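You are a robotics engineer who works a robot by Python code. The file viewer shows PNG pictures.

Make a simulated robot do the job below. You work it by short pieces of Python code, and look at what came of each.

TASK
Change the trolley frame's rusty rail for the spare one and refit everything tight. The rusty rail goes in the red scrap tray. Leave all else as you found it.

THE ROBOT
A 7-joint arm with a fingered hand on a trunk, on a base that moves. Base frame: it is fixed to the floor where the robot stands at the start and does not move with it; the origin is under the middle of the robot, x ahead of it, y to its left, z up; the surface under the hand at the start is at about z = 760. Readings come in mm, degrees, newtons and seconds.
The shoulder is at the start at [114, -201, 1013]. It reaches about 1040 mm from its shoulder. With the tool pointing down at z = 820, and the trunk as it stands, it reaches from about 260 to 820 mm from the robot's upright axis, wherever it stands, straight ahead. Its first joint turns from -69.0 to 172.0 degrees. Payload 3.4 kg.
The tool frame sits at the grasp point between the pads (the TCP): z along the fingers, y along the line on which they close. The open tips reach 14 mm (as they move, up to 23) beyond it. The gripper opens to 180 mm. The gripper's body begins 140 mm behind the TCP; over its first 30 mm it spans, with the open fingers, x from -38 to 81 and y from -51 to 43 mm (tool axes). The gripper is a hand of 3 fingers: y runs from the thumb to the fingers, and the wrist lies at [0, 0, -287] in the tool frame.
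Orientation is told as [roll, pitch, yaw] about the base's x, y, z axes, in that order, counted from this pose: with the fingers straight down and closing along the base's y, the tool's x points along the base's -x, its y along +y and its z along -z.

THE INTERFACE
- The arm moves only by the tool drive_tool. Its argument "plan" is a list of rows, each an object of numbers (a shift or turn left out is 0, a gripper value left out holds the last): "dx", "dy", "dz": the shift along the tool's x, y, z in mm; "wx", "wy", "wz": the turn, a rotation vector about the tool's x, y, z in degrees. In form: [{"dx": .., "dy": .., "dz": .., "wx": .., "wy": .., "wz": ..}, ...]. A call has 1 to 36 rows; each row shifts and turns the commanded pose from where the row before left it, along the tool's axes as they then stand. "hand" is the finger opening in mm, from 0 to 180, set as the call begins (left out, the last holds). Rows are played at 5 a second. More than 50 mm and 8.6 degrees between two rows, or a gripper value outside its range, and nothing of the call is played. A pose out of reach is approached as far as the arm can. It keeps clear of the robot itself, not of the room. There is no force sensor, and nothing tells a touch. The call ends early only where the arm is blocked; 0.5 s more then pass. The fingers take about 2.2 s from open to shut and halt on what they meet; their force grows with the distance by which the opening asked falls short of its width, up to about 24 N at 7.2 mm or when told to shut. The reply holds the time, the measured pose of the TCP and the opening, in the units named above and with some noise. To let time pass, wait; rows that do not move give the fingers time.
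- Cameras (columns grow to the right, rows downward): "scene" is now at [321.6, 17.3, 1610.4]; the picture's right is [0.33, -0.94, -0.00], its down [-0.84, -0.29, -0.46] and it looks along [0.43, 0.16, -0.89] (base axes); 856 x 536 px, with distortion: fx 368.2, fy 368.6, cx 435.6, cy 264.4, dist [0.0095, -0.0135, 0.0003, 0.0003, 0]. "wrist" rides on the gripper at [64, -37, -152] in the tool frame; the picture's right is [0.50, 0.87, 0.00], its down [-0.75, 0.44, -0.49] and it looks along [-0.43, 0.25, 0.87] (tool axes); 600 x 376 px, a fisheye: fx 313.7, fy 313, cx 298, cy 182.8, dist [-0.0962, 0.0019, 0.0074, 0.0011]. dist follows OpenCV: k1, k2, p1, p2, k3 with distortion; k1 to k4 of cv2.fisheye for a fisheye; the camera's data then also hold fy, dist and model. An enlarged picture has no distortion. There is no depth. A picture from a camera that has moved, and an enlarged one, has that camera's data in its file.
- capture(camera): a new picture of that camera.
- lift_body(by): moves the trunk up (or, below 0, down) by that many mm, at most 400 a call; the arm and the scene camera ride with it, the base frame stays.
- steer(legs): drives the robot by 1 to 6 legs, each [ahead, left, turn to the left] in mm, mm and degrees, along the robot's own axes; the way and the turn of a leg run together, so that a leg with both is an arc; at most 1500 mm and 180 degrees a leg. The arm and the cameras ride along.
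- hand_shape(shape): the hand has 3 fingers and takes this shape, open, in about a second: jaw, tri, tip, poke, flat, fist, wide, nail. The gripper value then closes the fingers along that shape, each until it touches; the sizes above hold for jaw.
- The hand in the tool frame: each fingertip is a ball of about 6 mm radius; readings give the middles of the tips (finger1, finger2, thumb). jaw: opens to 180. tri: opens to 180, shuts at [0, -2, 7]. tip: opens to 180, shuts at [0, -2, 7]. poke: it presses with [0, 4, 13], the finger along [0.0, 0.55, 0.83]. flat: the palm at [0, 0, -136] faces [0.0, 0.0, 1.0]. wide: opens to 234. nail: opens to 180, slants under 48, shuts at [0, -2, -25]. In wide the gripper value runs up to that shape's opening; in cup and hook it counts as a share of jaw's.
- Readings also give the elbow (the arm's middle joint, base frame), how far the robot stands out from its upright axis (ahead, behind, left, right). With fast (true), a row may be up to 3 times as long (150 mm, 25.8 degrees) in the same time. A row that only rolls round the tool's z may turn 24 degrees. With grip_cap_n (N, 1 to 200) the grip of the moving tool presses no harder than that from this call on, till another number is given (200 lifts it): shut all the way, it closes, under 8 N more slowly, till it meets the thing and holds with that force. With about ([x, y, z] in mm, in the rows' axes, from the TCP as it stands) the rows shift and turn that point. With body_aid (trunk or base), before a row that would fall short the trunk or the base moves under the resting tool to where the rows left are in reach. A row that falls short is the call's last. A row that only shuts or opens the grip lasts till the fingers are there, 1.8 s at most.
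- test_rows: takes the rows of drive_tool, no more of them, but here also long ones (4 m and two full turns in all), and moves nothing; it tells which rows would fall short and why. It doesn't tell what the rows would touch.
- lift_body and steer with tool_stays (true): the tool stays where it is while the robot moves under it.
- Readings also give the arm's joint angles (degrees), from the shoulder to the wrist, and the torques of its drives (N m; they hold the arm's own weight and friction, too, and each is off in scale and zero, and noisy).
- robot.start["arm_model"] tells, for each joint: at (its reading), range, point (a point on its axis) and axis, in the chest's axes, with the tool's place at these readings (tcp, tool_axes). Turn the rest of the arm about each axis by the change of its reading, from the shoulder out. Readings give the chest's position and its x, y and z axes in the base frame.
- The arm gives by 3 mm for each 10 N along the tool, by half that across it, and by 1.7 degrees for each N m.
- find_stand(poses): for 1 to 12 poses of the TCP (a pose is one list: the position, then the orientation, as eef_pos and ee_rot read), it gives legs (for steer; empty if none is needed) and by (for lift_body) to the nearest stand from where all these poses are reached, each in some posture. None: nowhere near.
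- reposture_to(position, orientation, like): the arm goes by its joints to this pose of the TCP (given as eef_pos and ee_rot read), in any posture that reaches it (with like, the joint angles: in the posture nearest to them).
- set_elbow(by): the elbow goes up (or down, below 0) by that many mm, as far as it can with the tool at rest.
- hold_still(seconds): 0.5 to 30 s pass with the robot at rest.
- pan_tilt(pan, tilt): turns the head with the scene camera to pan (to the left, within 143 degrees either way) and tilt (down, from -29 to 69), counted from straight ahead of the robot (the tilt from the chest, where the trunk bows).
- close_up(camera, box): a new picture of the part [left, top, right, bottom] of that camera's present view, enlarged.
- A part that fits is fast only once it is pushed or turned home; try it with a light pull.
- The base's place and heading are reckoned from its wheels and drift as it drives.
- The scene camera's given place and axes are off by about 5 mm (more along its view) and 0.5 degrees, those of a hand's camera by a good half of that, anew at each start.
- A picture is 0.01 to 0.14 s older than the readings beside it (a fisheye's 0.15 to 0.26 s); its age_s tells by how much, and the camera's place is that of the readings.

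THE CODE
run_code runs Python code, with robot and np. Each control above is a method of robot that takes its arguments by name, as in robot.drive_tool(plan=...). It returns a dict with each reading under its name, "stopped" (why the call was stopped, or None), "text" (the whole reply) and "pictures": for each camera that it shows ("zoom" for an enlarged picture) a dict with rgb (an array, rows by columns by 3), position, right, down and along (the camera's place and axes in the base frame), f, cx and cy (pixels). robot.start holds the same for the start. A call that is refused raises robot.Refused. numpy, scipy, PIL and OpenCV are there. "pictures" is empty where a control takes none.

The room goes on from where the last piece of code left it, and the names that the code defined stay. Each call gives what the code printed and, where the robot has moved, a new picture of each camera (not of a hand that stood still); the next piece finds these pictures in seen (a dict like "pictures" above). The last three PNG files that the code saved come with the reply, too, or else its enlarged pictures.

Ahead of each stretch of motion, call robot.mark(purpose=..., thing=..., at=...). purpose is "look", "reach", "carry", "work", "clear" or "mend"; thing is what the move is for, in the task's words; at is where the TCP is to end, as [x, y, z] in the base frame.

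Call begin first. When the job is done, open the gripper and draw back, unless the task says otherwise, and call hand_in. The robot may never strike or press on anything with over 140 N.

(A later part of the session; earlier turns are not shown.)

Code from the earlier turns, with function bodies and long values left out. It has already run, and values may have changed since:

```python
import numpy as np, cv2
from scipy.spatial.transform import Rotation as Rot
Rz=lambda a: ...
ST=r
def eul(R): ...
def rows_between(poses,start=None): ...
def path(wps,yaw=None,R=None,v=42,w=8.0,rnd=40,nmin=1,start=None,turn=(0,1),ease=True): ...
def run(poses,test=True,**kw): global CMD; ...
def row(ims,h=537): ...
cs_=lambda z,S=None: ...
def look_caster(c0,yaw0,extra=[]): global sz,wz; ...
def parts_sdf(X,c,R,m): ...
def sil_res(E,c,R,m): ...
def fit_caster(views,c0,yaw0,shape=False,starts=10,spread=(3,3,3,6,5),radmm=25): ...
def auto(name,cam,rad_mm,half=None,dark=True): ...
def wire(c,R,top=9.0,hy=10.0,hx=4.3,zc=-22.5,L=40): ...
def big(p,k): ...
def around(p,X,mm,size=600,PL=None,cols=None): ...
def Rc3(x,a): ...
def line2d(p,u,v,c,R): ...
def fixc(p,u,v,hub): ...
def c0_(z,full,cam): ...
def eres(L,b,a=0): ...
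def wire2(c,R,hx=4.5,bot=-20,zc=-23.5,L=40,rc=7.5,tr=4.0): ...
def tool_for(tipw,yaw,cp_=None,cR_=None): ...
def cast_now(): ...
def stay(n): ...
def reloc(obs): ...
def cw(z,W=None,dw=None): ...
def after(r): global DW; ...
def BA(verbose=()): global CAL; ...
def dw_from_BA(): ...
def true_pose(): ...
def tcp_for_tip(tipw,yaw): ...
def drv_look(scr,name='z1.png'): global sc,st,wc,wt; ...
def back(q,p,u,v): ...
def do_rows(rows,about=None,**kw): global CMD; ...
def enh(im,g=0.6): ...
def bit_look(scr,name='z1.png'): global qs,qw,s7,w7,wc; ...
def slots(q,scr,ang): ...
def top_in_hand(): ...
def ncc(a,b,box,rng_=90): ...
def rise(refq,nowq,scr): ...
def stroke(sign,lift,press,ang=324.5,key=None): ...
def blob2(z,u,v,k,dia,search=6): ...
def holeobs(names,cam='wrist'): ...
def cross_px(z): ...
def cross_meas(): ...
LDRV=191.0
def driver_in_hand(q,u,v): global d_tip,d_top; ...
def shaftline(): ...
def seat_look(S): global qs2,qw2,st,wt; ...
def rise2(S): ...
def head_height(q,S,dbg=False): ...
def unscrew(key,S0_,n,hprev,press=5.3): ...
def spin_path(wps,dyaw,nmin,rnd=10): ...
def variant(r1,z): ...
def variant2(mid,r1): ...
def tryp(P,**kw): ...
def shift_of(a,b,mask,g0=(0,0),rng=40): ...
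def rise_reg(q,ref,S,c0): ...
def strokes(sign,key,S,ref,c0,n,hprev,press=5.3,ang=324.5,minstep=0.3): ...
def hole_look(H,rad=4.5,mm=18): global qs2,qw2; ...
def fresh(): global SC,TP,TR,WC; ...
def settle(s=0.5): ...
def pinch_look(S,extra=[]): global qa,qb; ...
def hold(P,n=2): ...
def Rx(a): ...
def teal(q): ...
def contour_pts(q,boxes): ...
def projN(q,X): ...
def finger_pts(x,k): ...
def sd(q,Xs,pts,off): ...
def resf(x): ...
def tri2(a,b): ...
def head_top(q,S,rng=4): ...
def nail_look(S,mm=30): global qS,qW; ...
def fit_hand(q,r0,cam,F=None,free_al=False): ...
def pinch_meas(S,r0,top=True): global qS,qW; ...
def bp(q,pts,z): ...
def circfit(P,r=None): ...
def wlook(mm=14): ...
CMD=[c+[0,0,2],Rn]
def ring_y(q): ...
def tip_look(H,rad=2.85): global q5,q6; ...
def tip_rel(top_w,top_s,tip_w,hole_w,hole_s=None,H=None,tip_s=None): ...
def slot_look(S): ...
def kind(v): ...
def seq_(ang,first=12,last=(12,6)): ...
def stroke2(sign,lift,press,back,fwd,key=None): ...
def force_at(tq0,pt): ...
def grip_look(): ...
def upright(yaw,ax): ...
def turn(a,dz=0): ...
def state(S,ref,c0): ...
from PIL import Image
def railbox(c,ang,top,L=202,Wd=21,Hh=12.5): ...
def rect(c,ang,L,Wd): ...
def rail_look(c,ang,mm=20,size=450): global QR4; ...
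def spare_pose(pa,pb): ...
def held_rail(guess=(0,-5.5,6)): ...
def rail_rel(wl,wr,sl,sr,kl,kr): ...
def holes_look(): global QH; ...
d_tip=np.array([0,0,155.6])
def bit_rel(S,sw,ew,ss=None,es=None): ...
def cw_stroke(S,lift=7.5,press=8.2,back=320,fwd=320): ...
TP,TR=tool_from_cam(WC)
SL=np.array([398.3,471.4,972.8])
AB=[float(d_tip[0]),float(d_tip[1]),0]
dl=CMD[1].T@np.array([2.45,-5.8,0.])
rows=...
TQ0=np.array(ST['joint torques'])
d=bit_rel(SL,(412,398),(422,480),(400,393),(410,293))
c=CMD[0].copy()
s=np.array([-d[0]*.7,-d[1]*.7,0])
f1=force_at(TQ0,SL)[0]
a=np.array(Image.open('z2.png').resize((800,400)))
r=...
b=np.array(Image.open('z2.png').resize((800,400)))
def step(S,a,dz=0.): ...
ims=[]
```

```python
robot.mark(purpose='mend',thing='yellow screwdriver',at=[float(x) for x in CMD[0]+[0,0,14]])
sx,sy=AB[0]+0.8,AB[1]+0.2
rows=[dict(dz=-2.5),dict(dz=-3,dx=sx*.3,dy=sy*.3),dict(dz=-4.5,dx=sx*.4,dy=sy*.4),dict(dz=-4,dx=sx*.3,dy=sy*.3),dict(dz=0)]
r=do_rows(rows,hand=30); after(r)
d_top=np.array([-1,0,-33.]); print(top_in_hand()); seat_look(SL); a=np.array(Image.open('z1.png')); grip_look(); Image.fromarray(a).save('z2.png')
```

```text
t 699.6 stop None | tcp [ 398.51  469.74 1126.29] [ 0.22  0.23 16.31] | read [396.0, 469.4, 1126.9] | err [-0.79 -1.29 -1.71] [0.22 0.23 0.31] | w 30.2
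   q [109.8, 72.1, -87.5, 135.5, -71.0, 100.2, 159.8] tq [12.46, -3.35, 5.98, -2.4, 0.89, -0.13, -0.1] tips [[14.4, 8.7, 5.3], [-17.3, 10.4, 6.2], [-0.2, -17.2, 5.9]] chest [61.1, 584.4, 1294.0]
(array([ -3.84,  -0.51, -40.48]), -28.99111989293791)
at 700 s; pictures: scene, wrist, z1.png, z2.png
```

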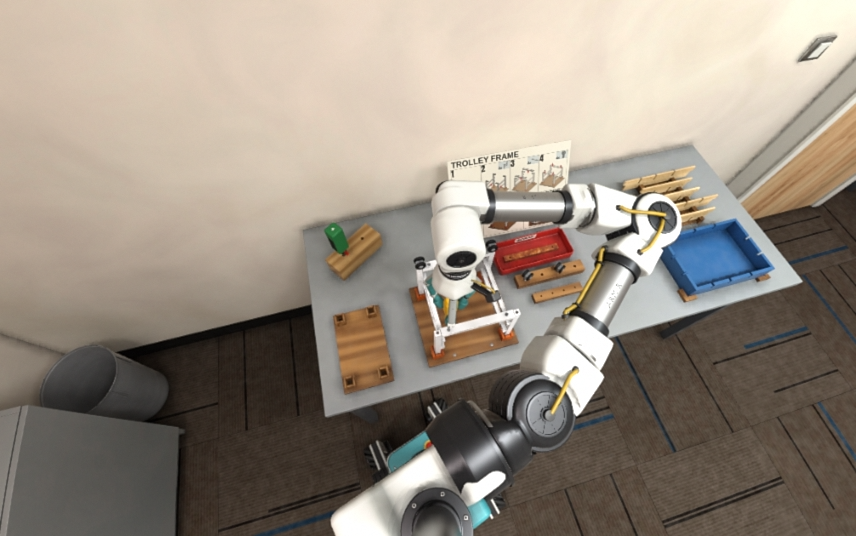

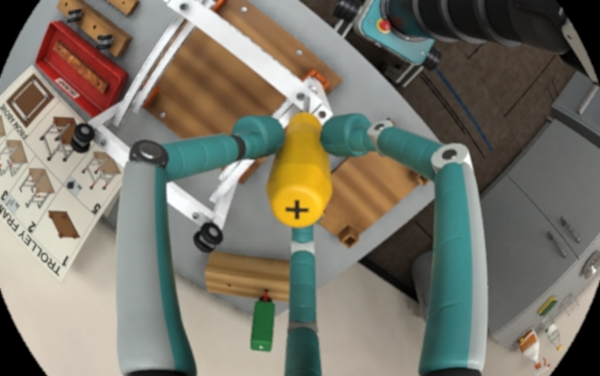

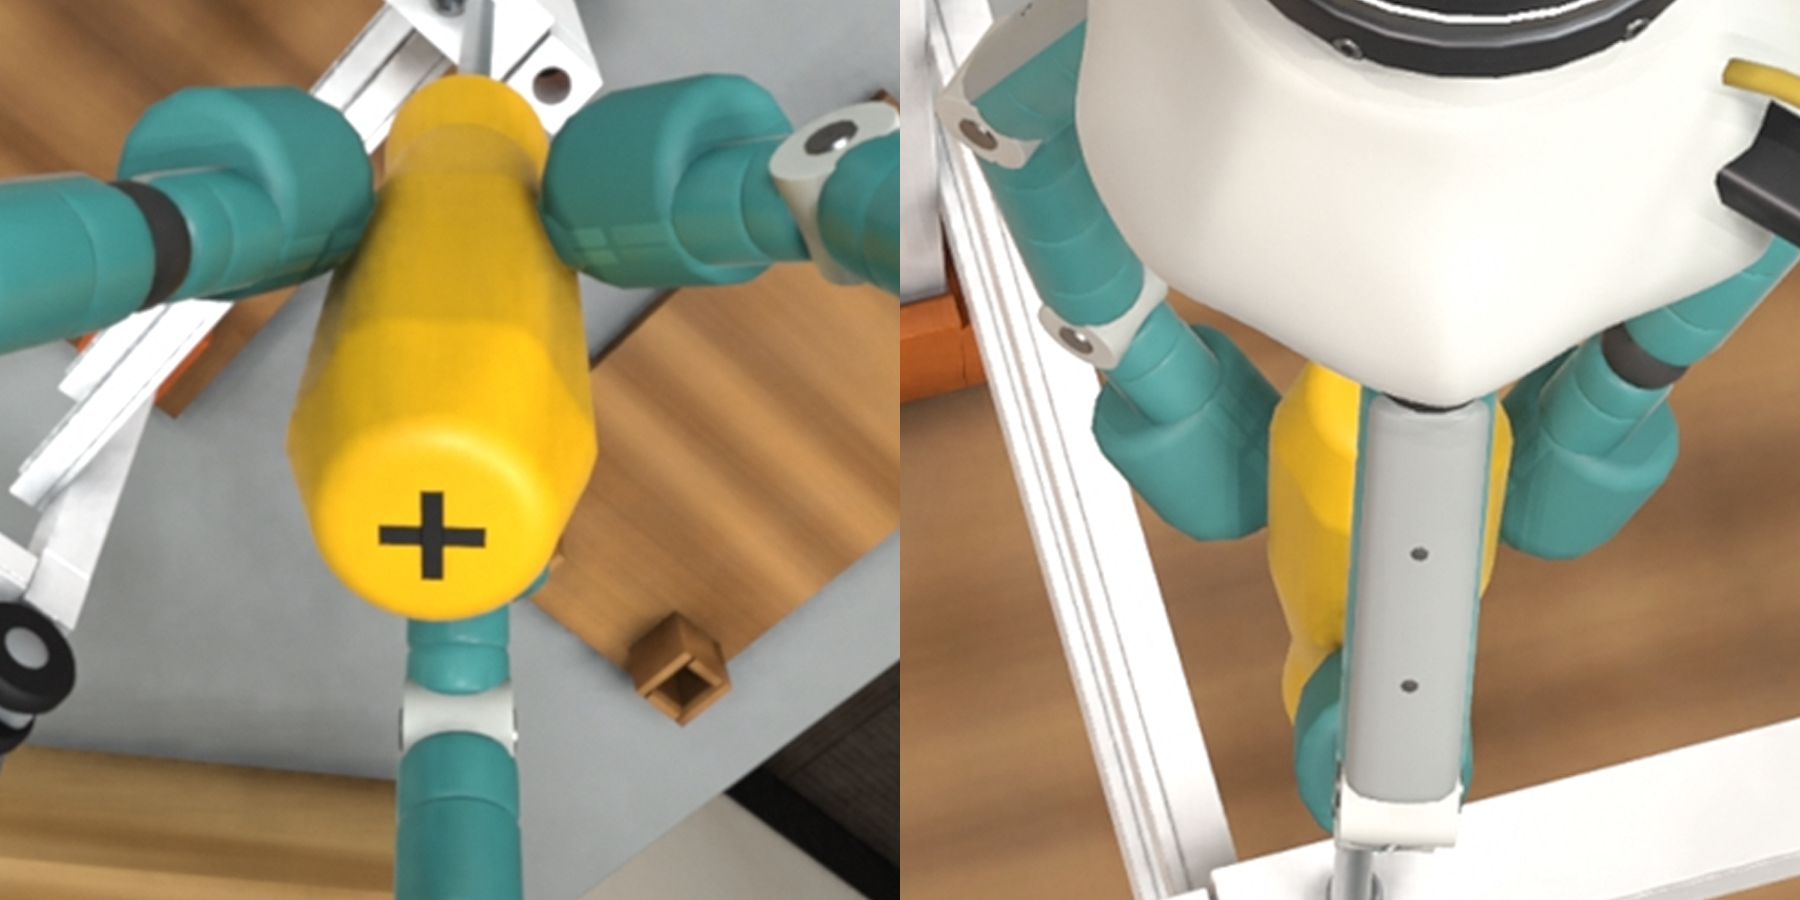

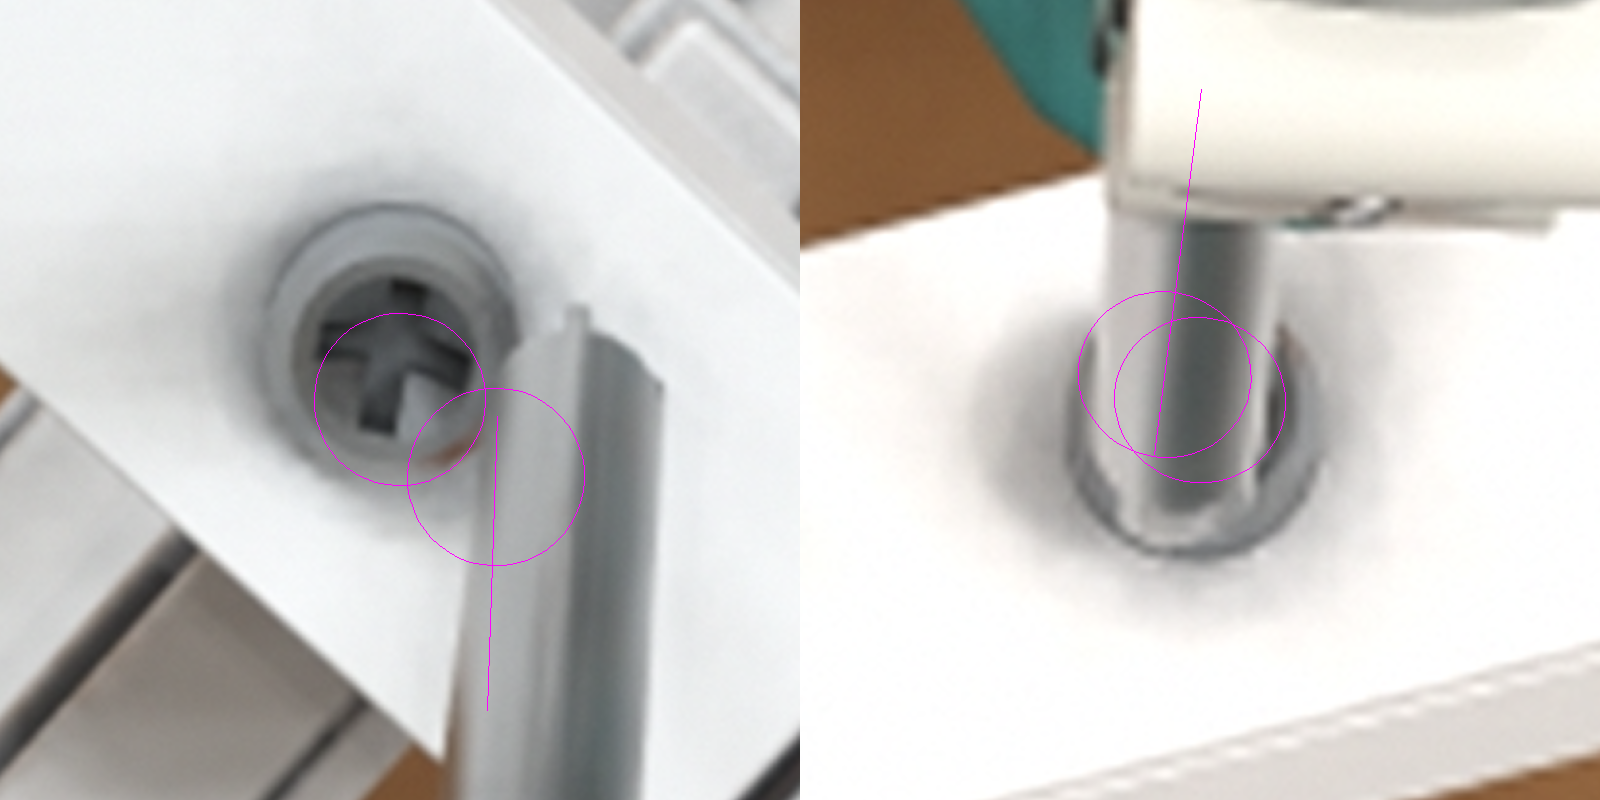

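```python
SL=np.array([398.3,471.4,972.3]); d_top=np.array([-3.8,-0.5,-40.5])
d=bit_rel(SL,(393,356),(572,420),(396,395),(378,445))
```

```text
top [ -3.74  -0.56 -40.65] tip [  4.27   5.14 150.35]
wrist: tip-screw [-5.29  3.66  3.68] screw-S [-0.78 -1.2   0.  ]
scene: tip-screw [-5.93  2.33  3.68] screw-S [0.36 0.03 0.  ]
tri [-6.22  2.85  6.37]
at 700 s; pictures: 2192_zoom.png
```

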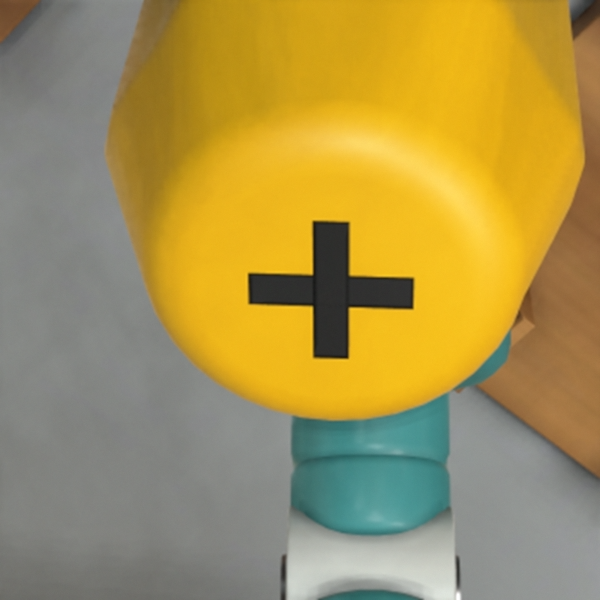

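```python
c=CMD[0].copy(); r=run(hold(path([c+[6.0,-2.9,-0.5],c+[6.0,-2.9,-2.5]],nmin=4,rnd=1),2)); print(top_in_hand()); seat_look(SL)
```

```text
t 701.5 stop None | tcp [ 403.25  469.23 1123.53] [ 0.09  0.2  16.22] | read [402.8, 467.3, 1123.2] | err [-2.05  1.11 -1.97] [0.09 0.2  0.22] | w 29.0
   q [109.3, 72.7, -87.7, 134.9, -71.8, 100.2, 158.6] tq [12.99, -4.17, 6.08, -2.13, 0.95, -0.08, -0.06] tips [[15.9, 8.7, 5.5], [-17.3, 10.4, 6.2], [0.2, -20.2, 6.5]] chest [61.0, 584.3, 1294.0]
(array([ -2.49,  -2.29, -40.07]), -29.695989940120295)
at 701 s; pictures: scene, wrist, z1.png
```

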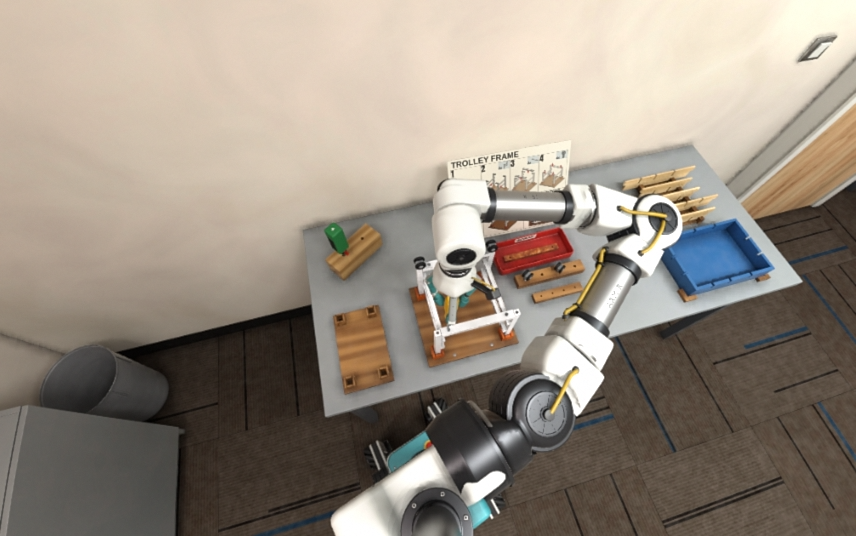

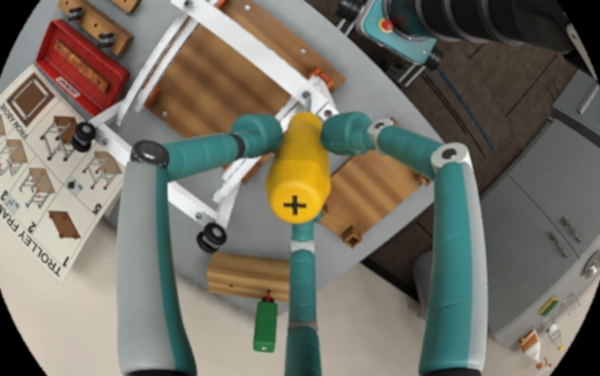

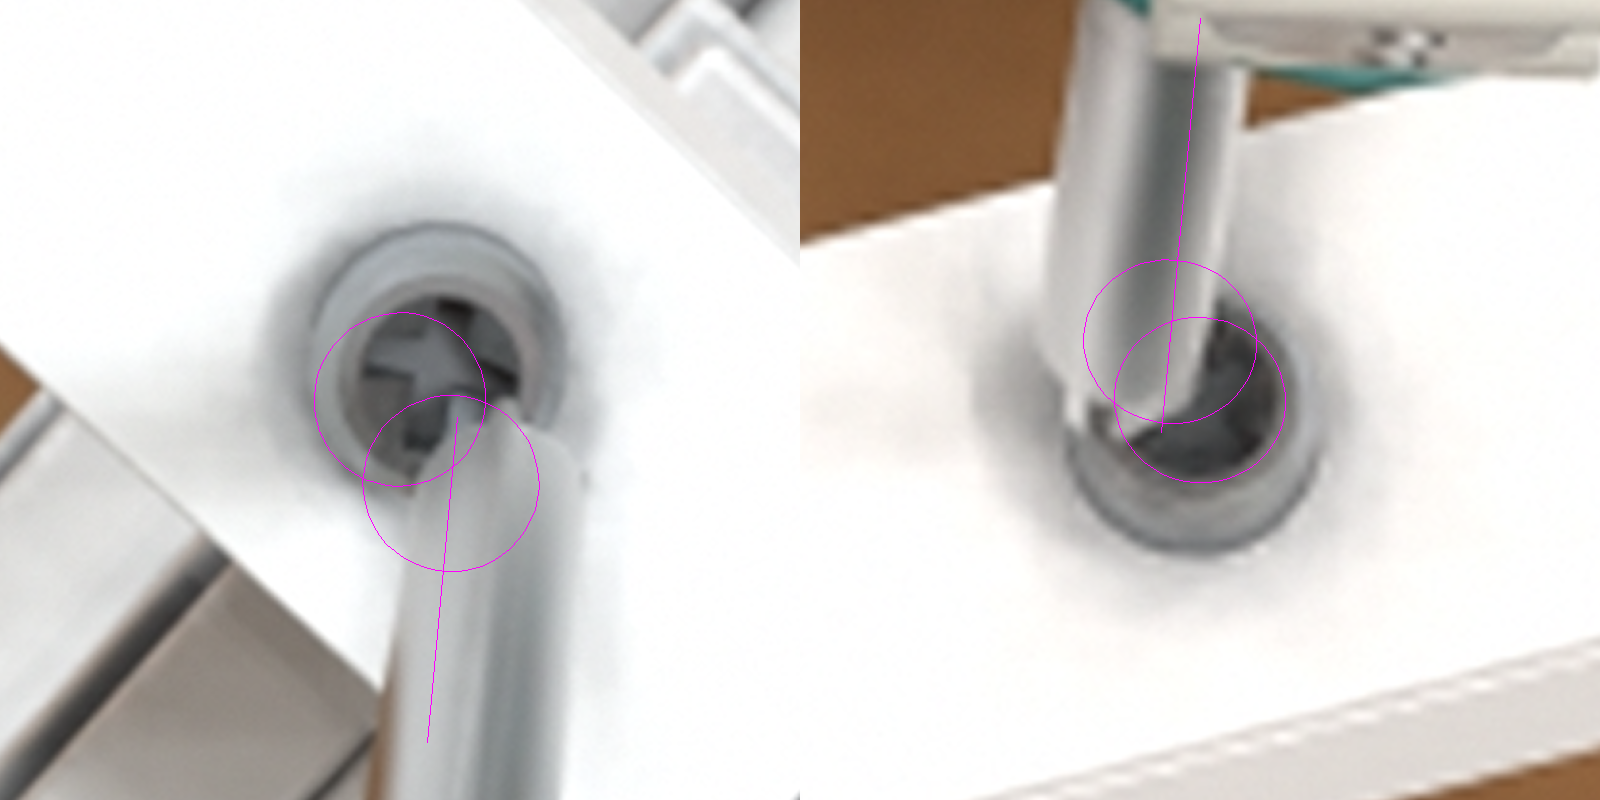

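```python
d=bit_rel(SL,(440,377),(497,505),(396,395),(324,335))
c=CMD[0].copy(); s=np.array([-d[0],-d[1],0])
r=run(hold(path([c+s],nmin=2,ease=False)+path([c+s+[0,0,-4.8]],nmin=3,start=(c+s,CMD[1])),2)); print(top_in_hand(),force_at(TQ0,SL)[0]); seat_look(SL)
```

```text
top [ -2.46  -2.3  -40.11] tip [  4.27   7.12 150.89]
wrist: tip-screw [-0.18  3.15  0.37] screw-S [-1.54  0.41  0.  ]
scene: tip-screw [-0.66  3.2   0.37] screw-S [0.21 0.08 0.  ]
tri [-0.2   3.19 -0.63]
t 703.0 stop None | tcp [ 404.36  464.84 1120.07] [ 0.11  0.27 16.23] | read [402.9, 464.6, 1119.3] | err [-1.11 -0.14 -0.63] [0.11 0.27 0.23] | w 29.3
   q [109.7, 73.6, -89.4, 135.3, -72.7, 99.4, 157.8] tq [12.05, -3.53, 5.96, -1.66, 0.88, -0.21, -0.08] tips [[18.3, 9.8, 7.0], [-17.7, 9.4, 7.3], [0.2, -20.2, 6.5]] chest [60.7, 583.9, 1296.8]
(array([ -1.21,  -5.38, -42.76]), -28.90648273975623) [-0.05  0.26 -0.73]
at 703 s; pictures: scene, wrist, z1.png
```

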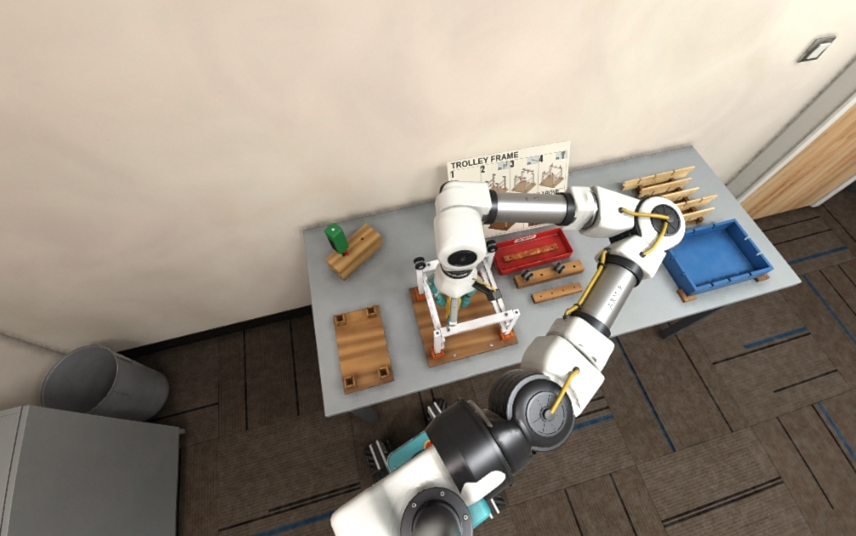

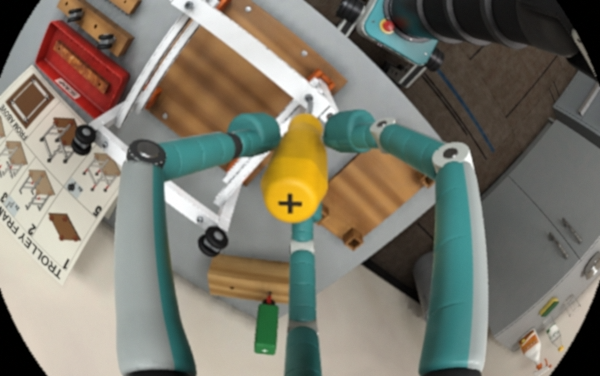

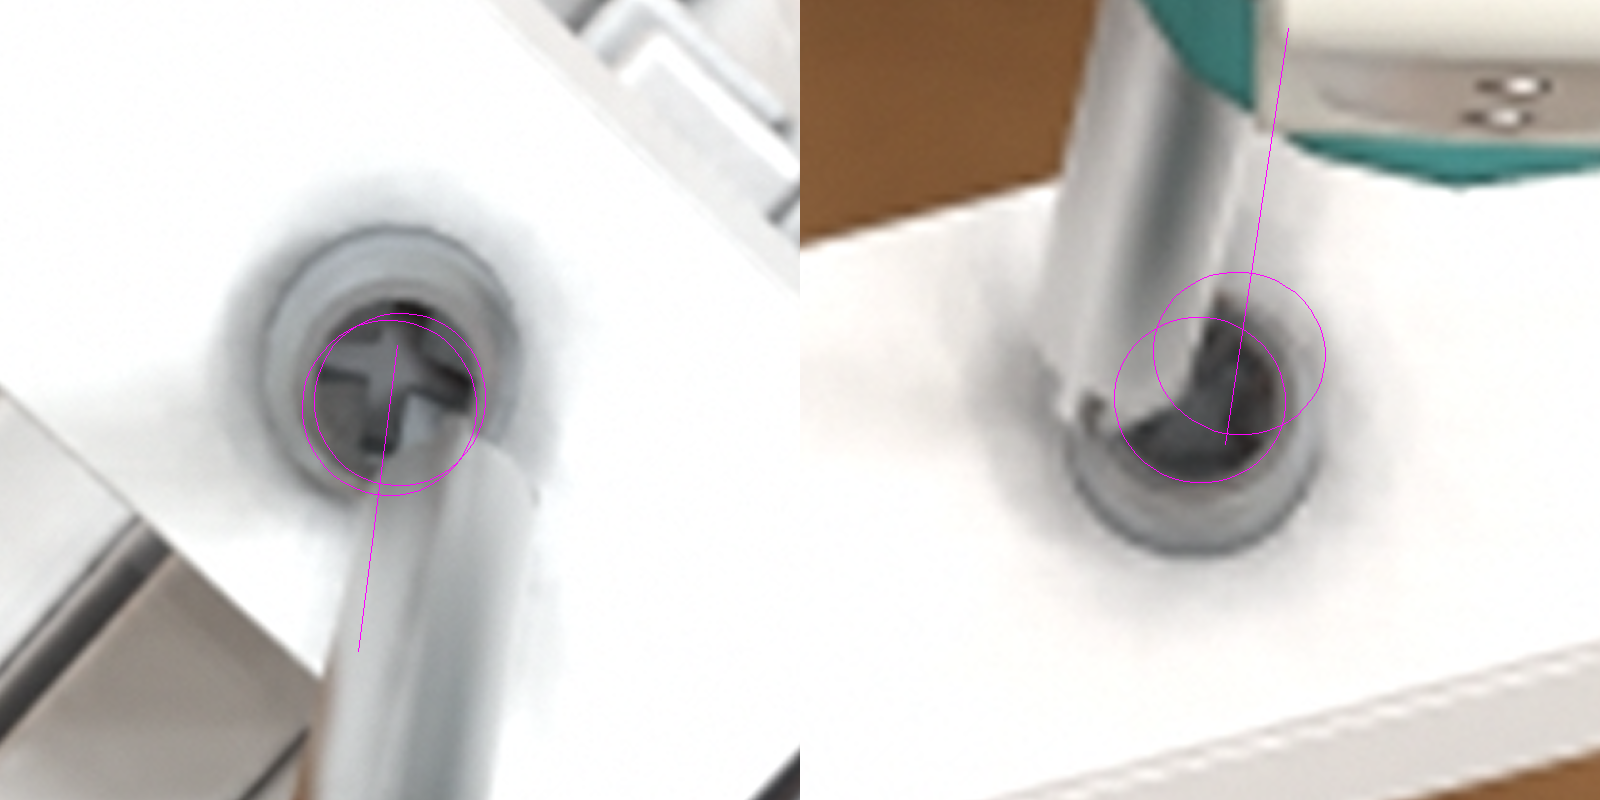

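```python
c=CMD[0].copy(); r=run(hold(path([c+[-6.7,9.4,8.5]],nmin=6),2),hand=33.5)
d_top=np.array([-1,0,-34.]); print(top_in_hand()); seat_look(SL); a=np.array(Image.open('z1.png')); grip_look(); Image.fromarray(a).save('z2.png')
```

```text
t 704.7 stop None | tcp [ 397.89  474.07 1126.49] [ 0.12  0.26 16.11] | read [396.2, 475.4, 1127.8] | err [-0.88 -0.31 -2.71] [0.12 0.26 0.11] | w 34.4
   q [110.4, 71.4, -88.6, 135.5, -71.2, 99.5, 160.4] tq [12.63, -3.95, 5.73, -2.05, 0.88, -0.16, -0.13] tips [[20.5, 11.3, 6.8], [-19.8, 11.7, 7.5], [-0.1, -23.1, 7.0]] chest [60.7, 584.0, 1296.8]
(array([ -5.92,  -5.18, -34.4 ]), -23.69628705887925)
at 705 s; pictures: scene, wrist, z1.png, z2.png
```

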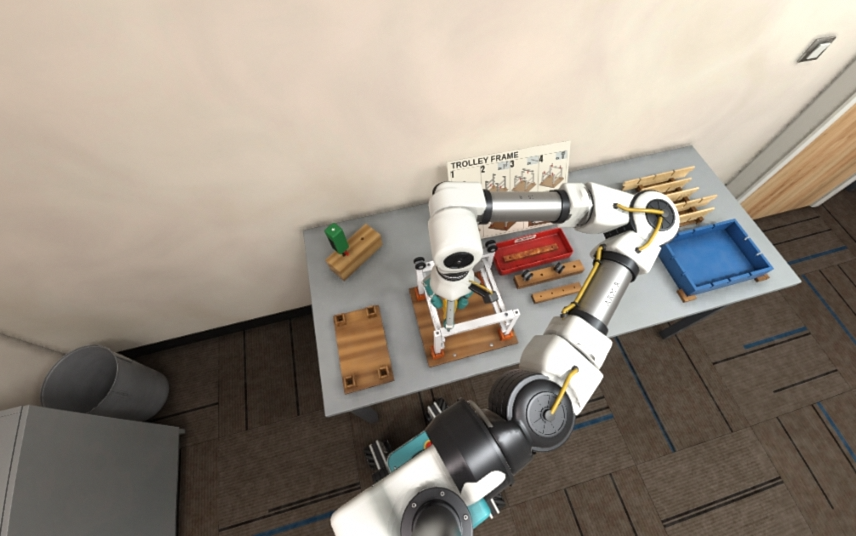

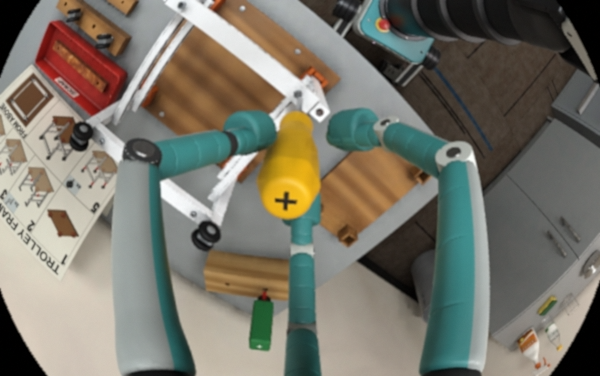

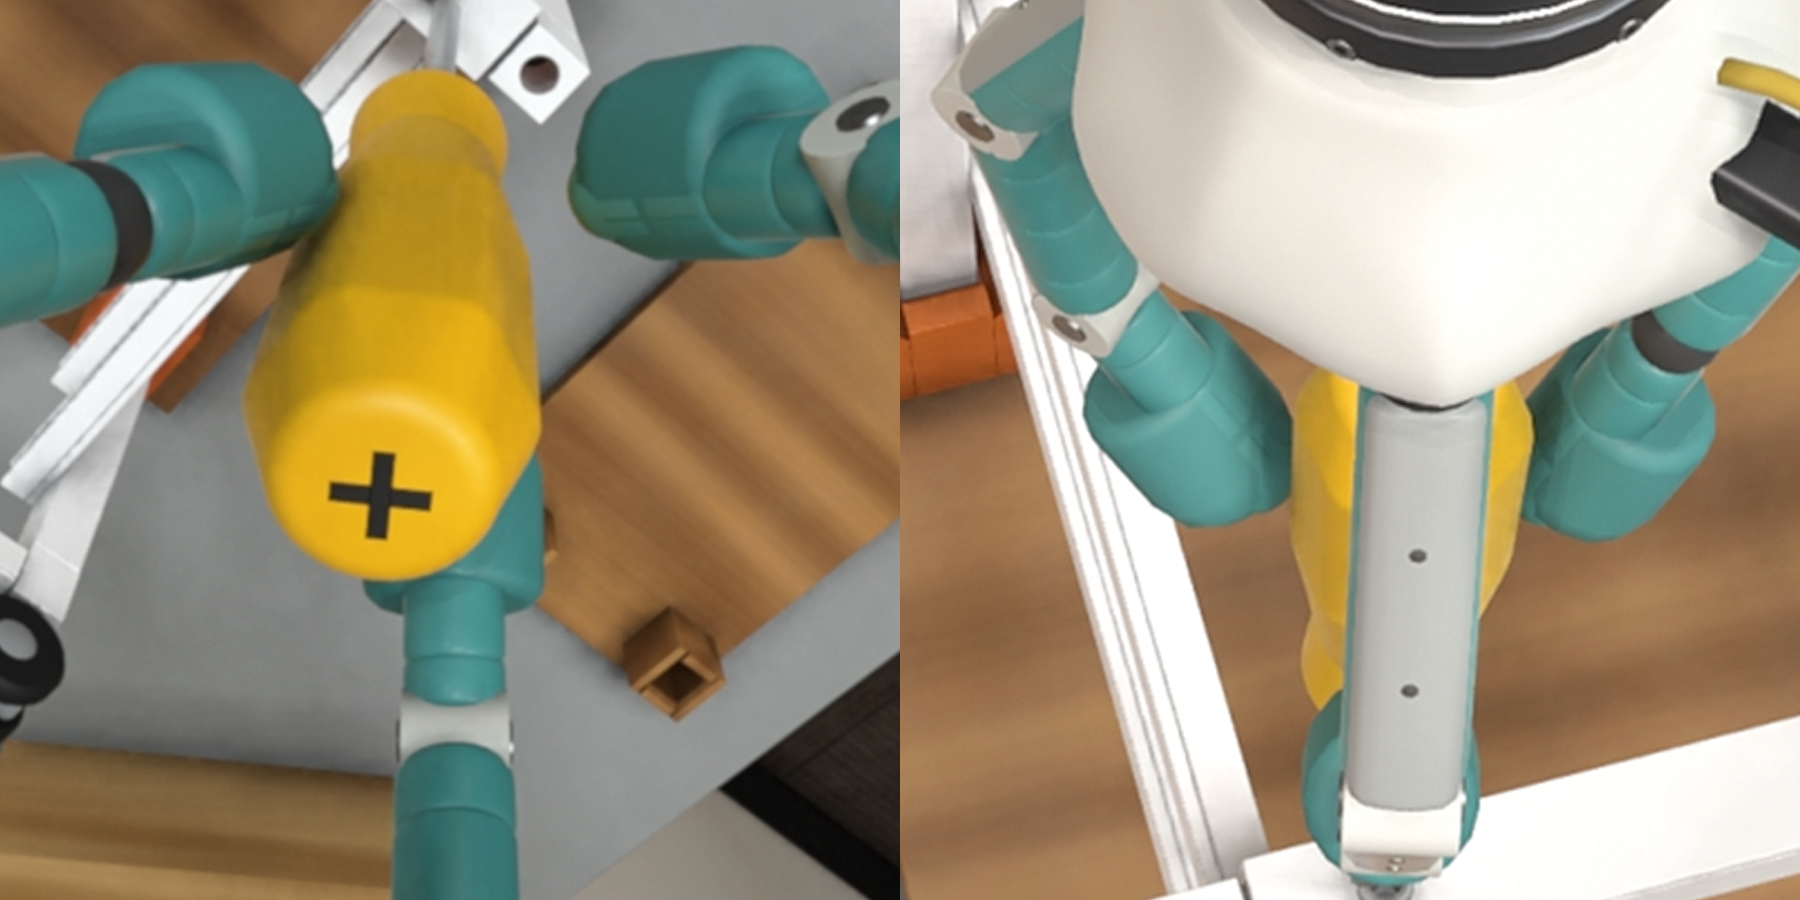

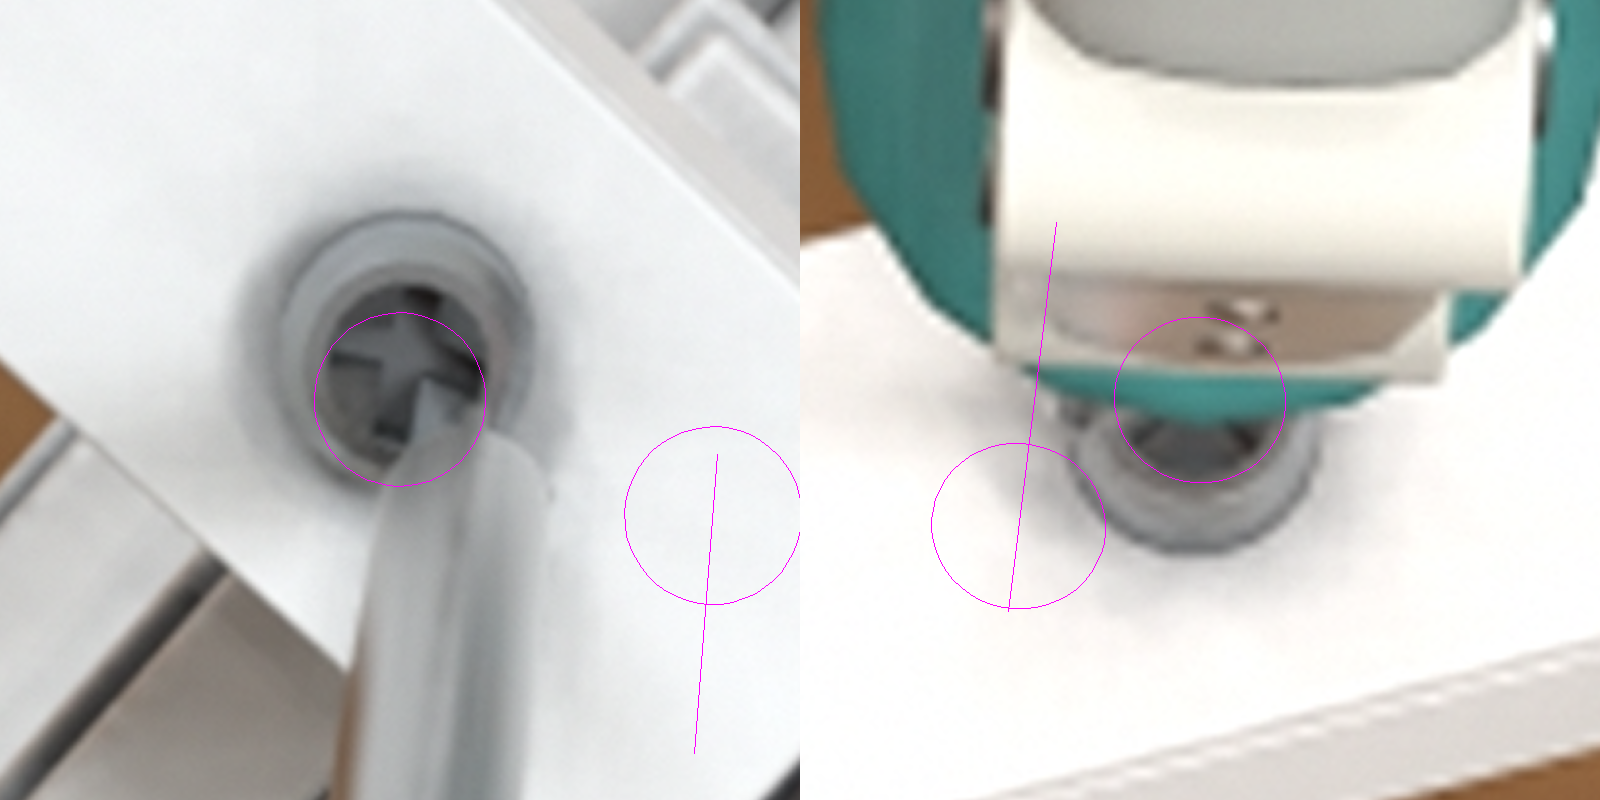

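```python
r=do_rows([dict(dz=-1.2),dict(dz=0),dict(dz=0),dict(dz=0),dict(dz=0)],hand=19); after(r)
d_top=np.array([-2,-1,-33.]); print(top_in_hand(),force_at(TQ0,SL)[0]); seat_look(SL); a=np.array(Image.open('z1.png')); grip_look(); Image.fromarray(a).save('z2.png')
```

```text
t 706.0 stop None | tcp [ 397.27  475.4  1129.76] [ 0.06  0.16 16.24] | read [396.5, 473.7, 1129.7] | err [-1.5   1.03 -0.64] [0.06 0.16 0.24] | w 27.7
   q [110.5, 71.2, -88.4, 135.4, -71.0, 99.6, 160.5] tq [13.11, -3.8, 5.85, -2.18, 0.93, -0.13, -0.09] tips [[12.7, 7.1, 5.8], [-15.4, 10.5, 5.5], [0.0, -17.9, 6.0]] chest [60.7, 584.0, 1296.8]
(array([ -0.42,   1.57, -34.52]), -31.47692663117819) [0.06 0.05 0.64]
at 706 s; pictures: scene, wrist, z1.png, z2.png
```

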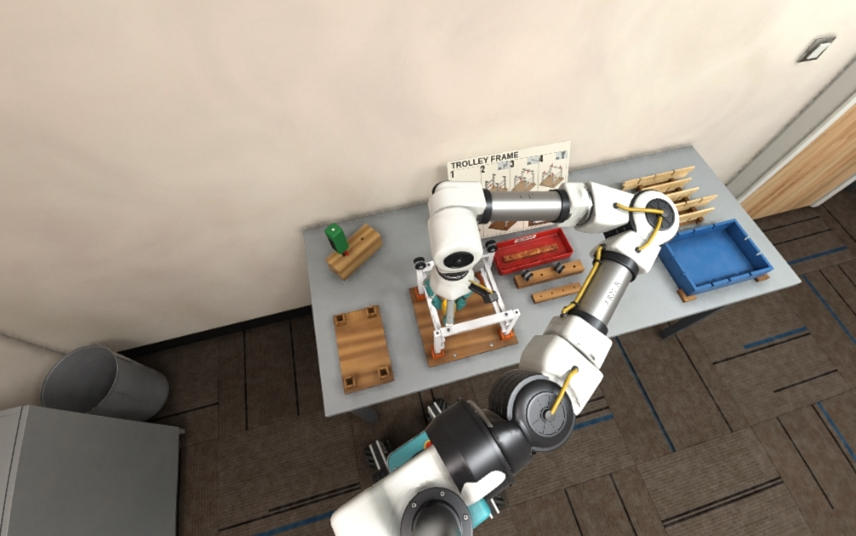

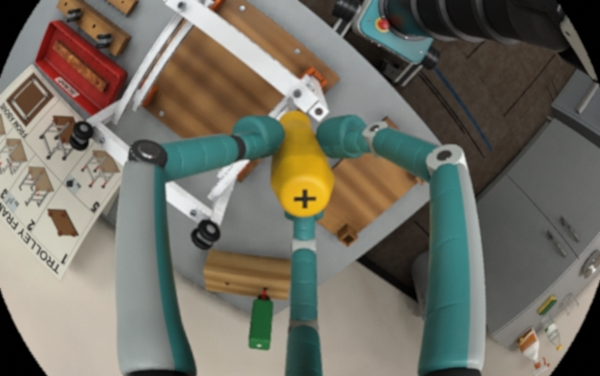

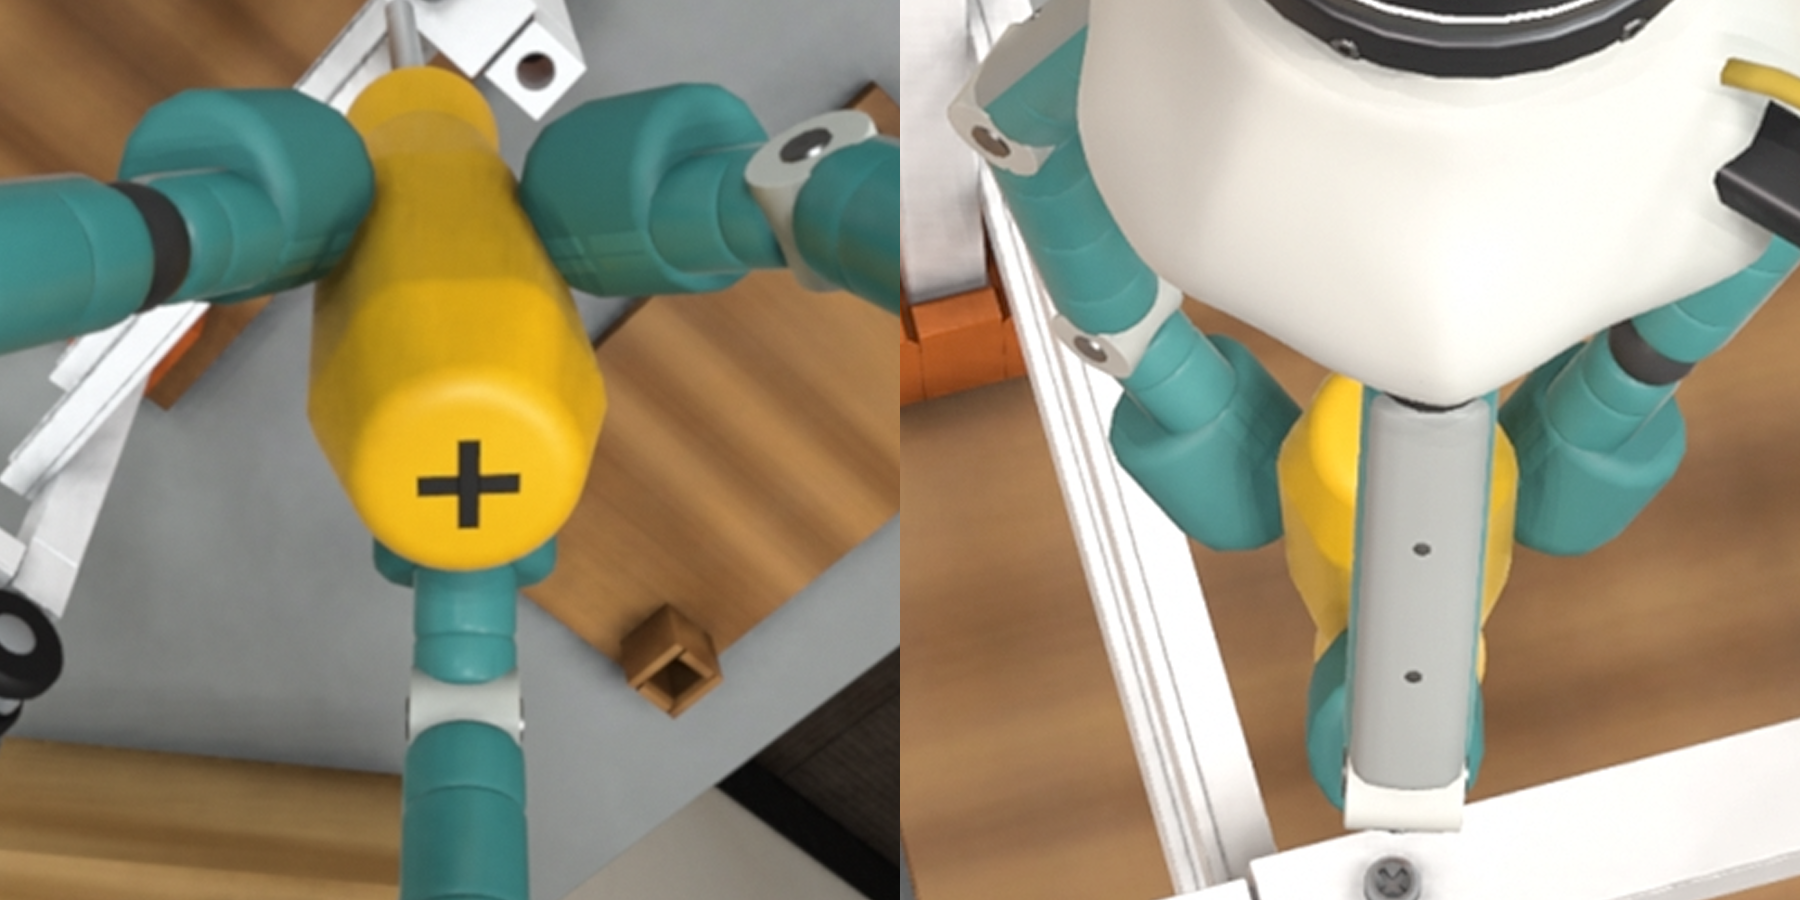

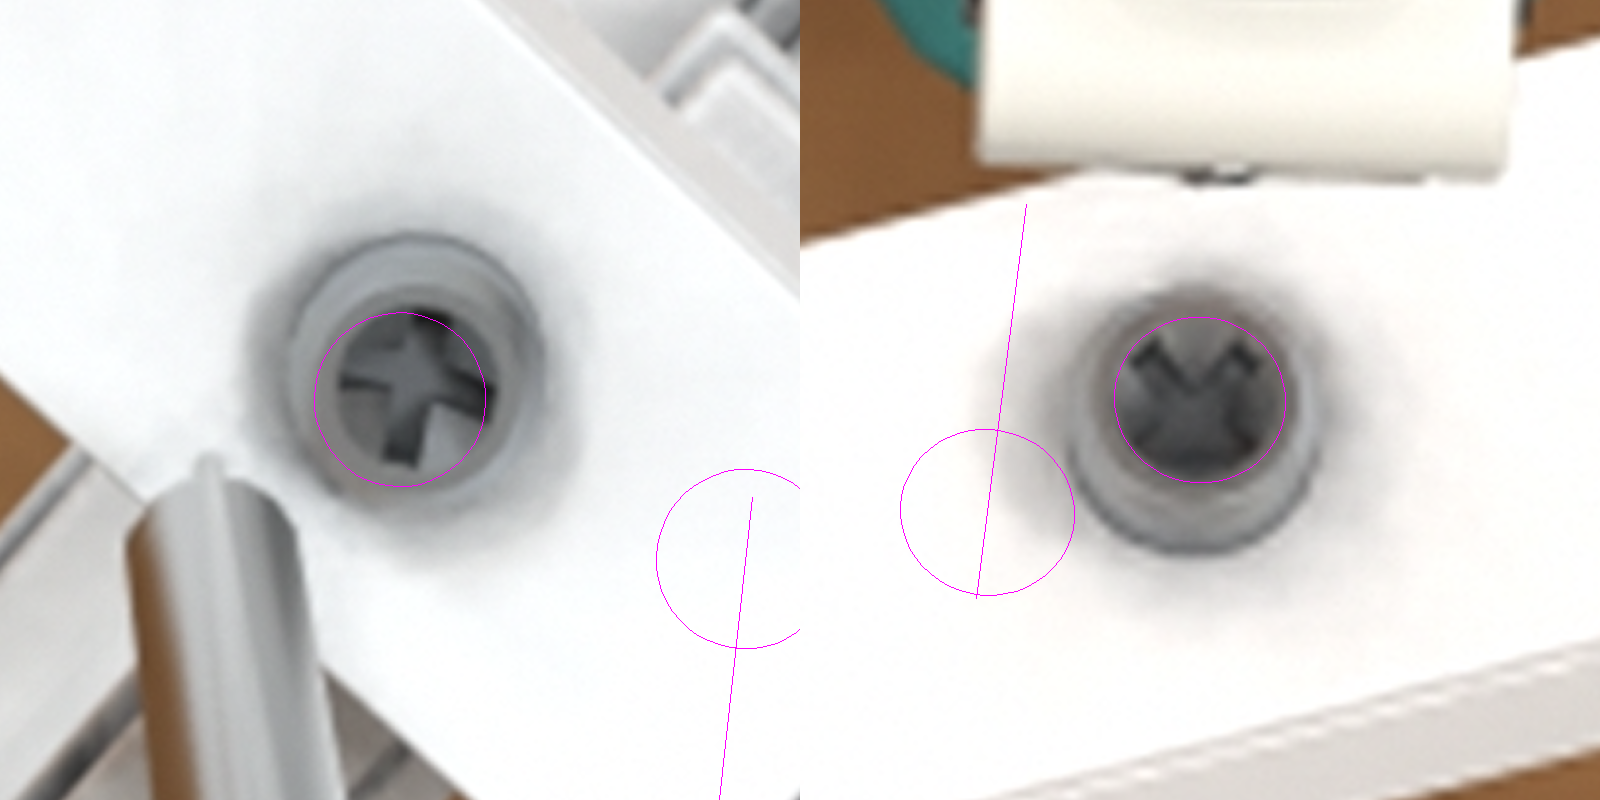

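```python
d=bit_rel(SL,(417,385),(213,563))
def spin_poses(dyaw,tip1=None,R1t=None,n=None,lead=1.5):
    """turn dyaw (deg, + anticlockwise) about the vertical through the commanded tip; optionally move the tip and set a new tilt (tool rotvec)"""
    p0,Ra=CMD; t0=p0+Ra@d_tip; t1=t0 if tip1 is None else np.array(tip1,float)
    a=np.cumsum(seq_(abs(dyaw),8,(14,7))) if abs(dyaw)>60 else np.linspace(0,abs(dyaw),int(np.ceil(abs(dyaw)/10))+1)[1:]
    P=[]
    for x in a/abs(dyaw):
        g=min(1,x*lead); Rk=Rz(dyaw*x)@Ra@(np.eye(3) if R1t is None else Rot.from_rotvec(R1t*g).as_matrix()); P.append((t0+(t1-t0)*g-Rk@d_tip,Rk))
    return P
def tilt_fix():
    ax=(d_tip-d_top)/LDRV; down=CMD[1].T@np.array([0,0,-1.]); c=np.cross(ax,down); return c/np.linalg.norm(c)*np.arcsin(np.linalg.norm(c))
def runf(P,**kw):
    global CMD
    rows=rows_between(P); t=robot.test_rows(plan=rows,fast=True)['text']
    if not t.startswith('every row'): print('NOT RUN',t); return None
    r=robot.drive_tool(plan=rows,fast=True,**kw); CMD=[P[-1][0].copy(),P[-1][1].copy()]
    if r['stopped'] or 'short' in r['text']: print(r['text'])
    after(r); return r
t0=CMD[0]+CMD[1]@d_tip
P=spin_poses(320,t0+[-d[0],-d[1],5-d[2]],tilt_fix()); print(eul(P[-1][1]),P[-1][0],P[-1][1]@(d_tip-d_top))
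r=runf(hold(P,2)); TQ0=np.array(ST['joint torques']); print(top_in_hand()); seat_look(SL)
```

```text
top [ -0.42   1.57 -34.52] tip [ -6.6   -8.62 156.48]
wrist: tip-screw [ 8.04 -2.42  0.96] screw-S [-0.77  0.02  0.  ]
[  3.06   1.85 -23.95] [ 398.17  471.18 1134.81] [  -0.      0.02 -191.37]
t 709.7 stop None | tcp [ 397.62  472.56 1133.91] [  2.84   2.07 -24.18] | read [396.5, 471.1, 1132.5] | err [-0.55  1.38 -0.9 ] [-0.22  0.21 -0.23] | w 27.8
   q [93.1, 73.8, -68.3, 135.5, -71.2, 102.9, -160.5] tq [12.26, -0.55, 5.82, -2.23, 0.85, -0.14, -0.11] tips [[11.6, 7.0, 5.0], [-16.0, 8.9, 5.7], [0.0, -17.9, 6.0]] chest [60.8, 583.8, 1296.5]
(array([ -1.46,   1.47, -34.38]), -30.644078872601494)
at 710 s; pictures: scene, wrist, z1.png
```

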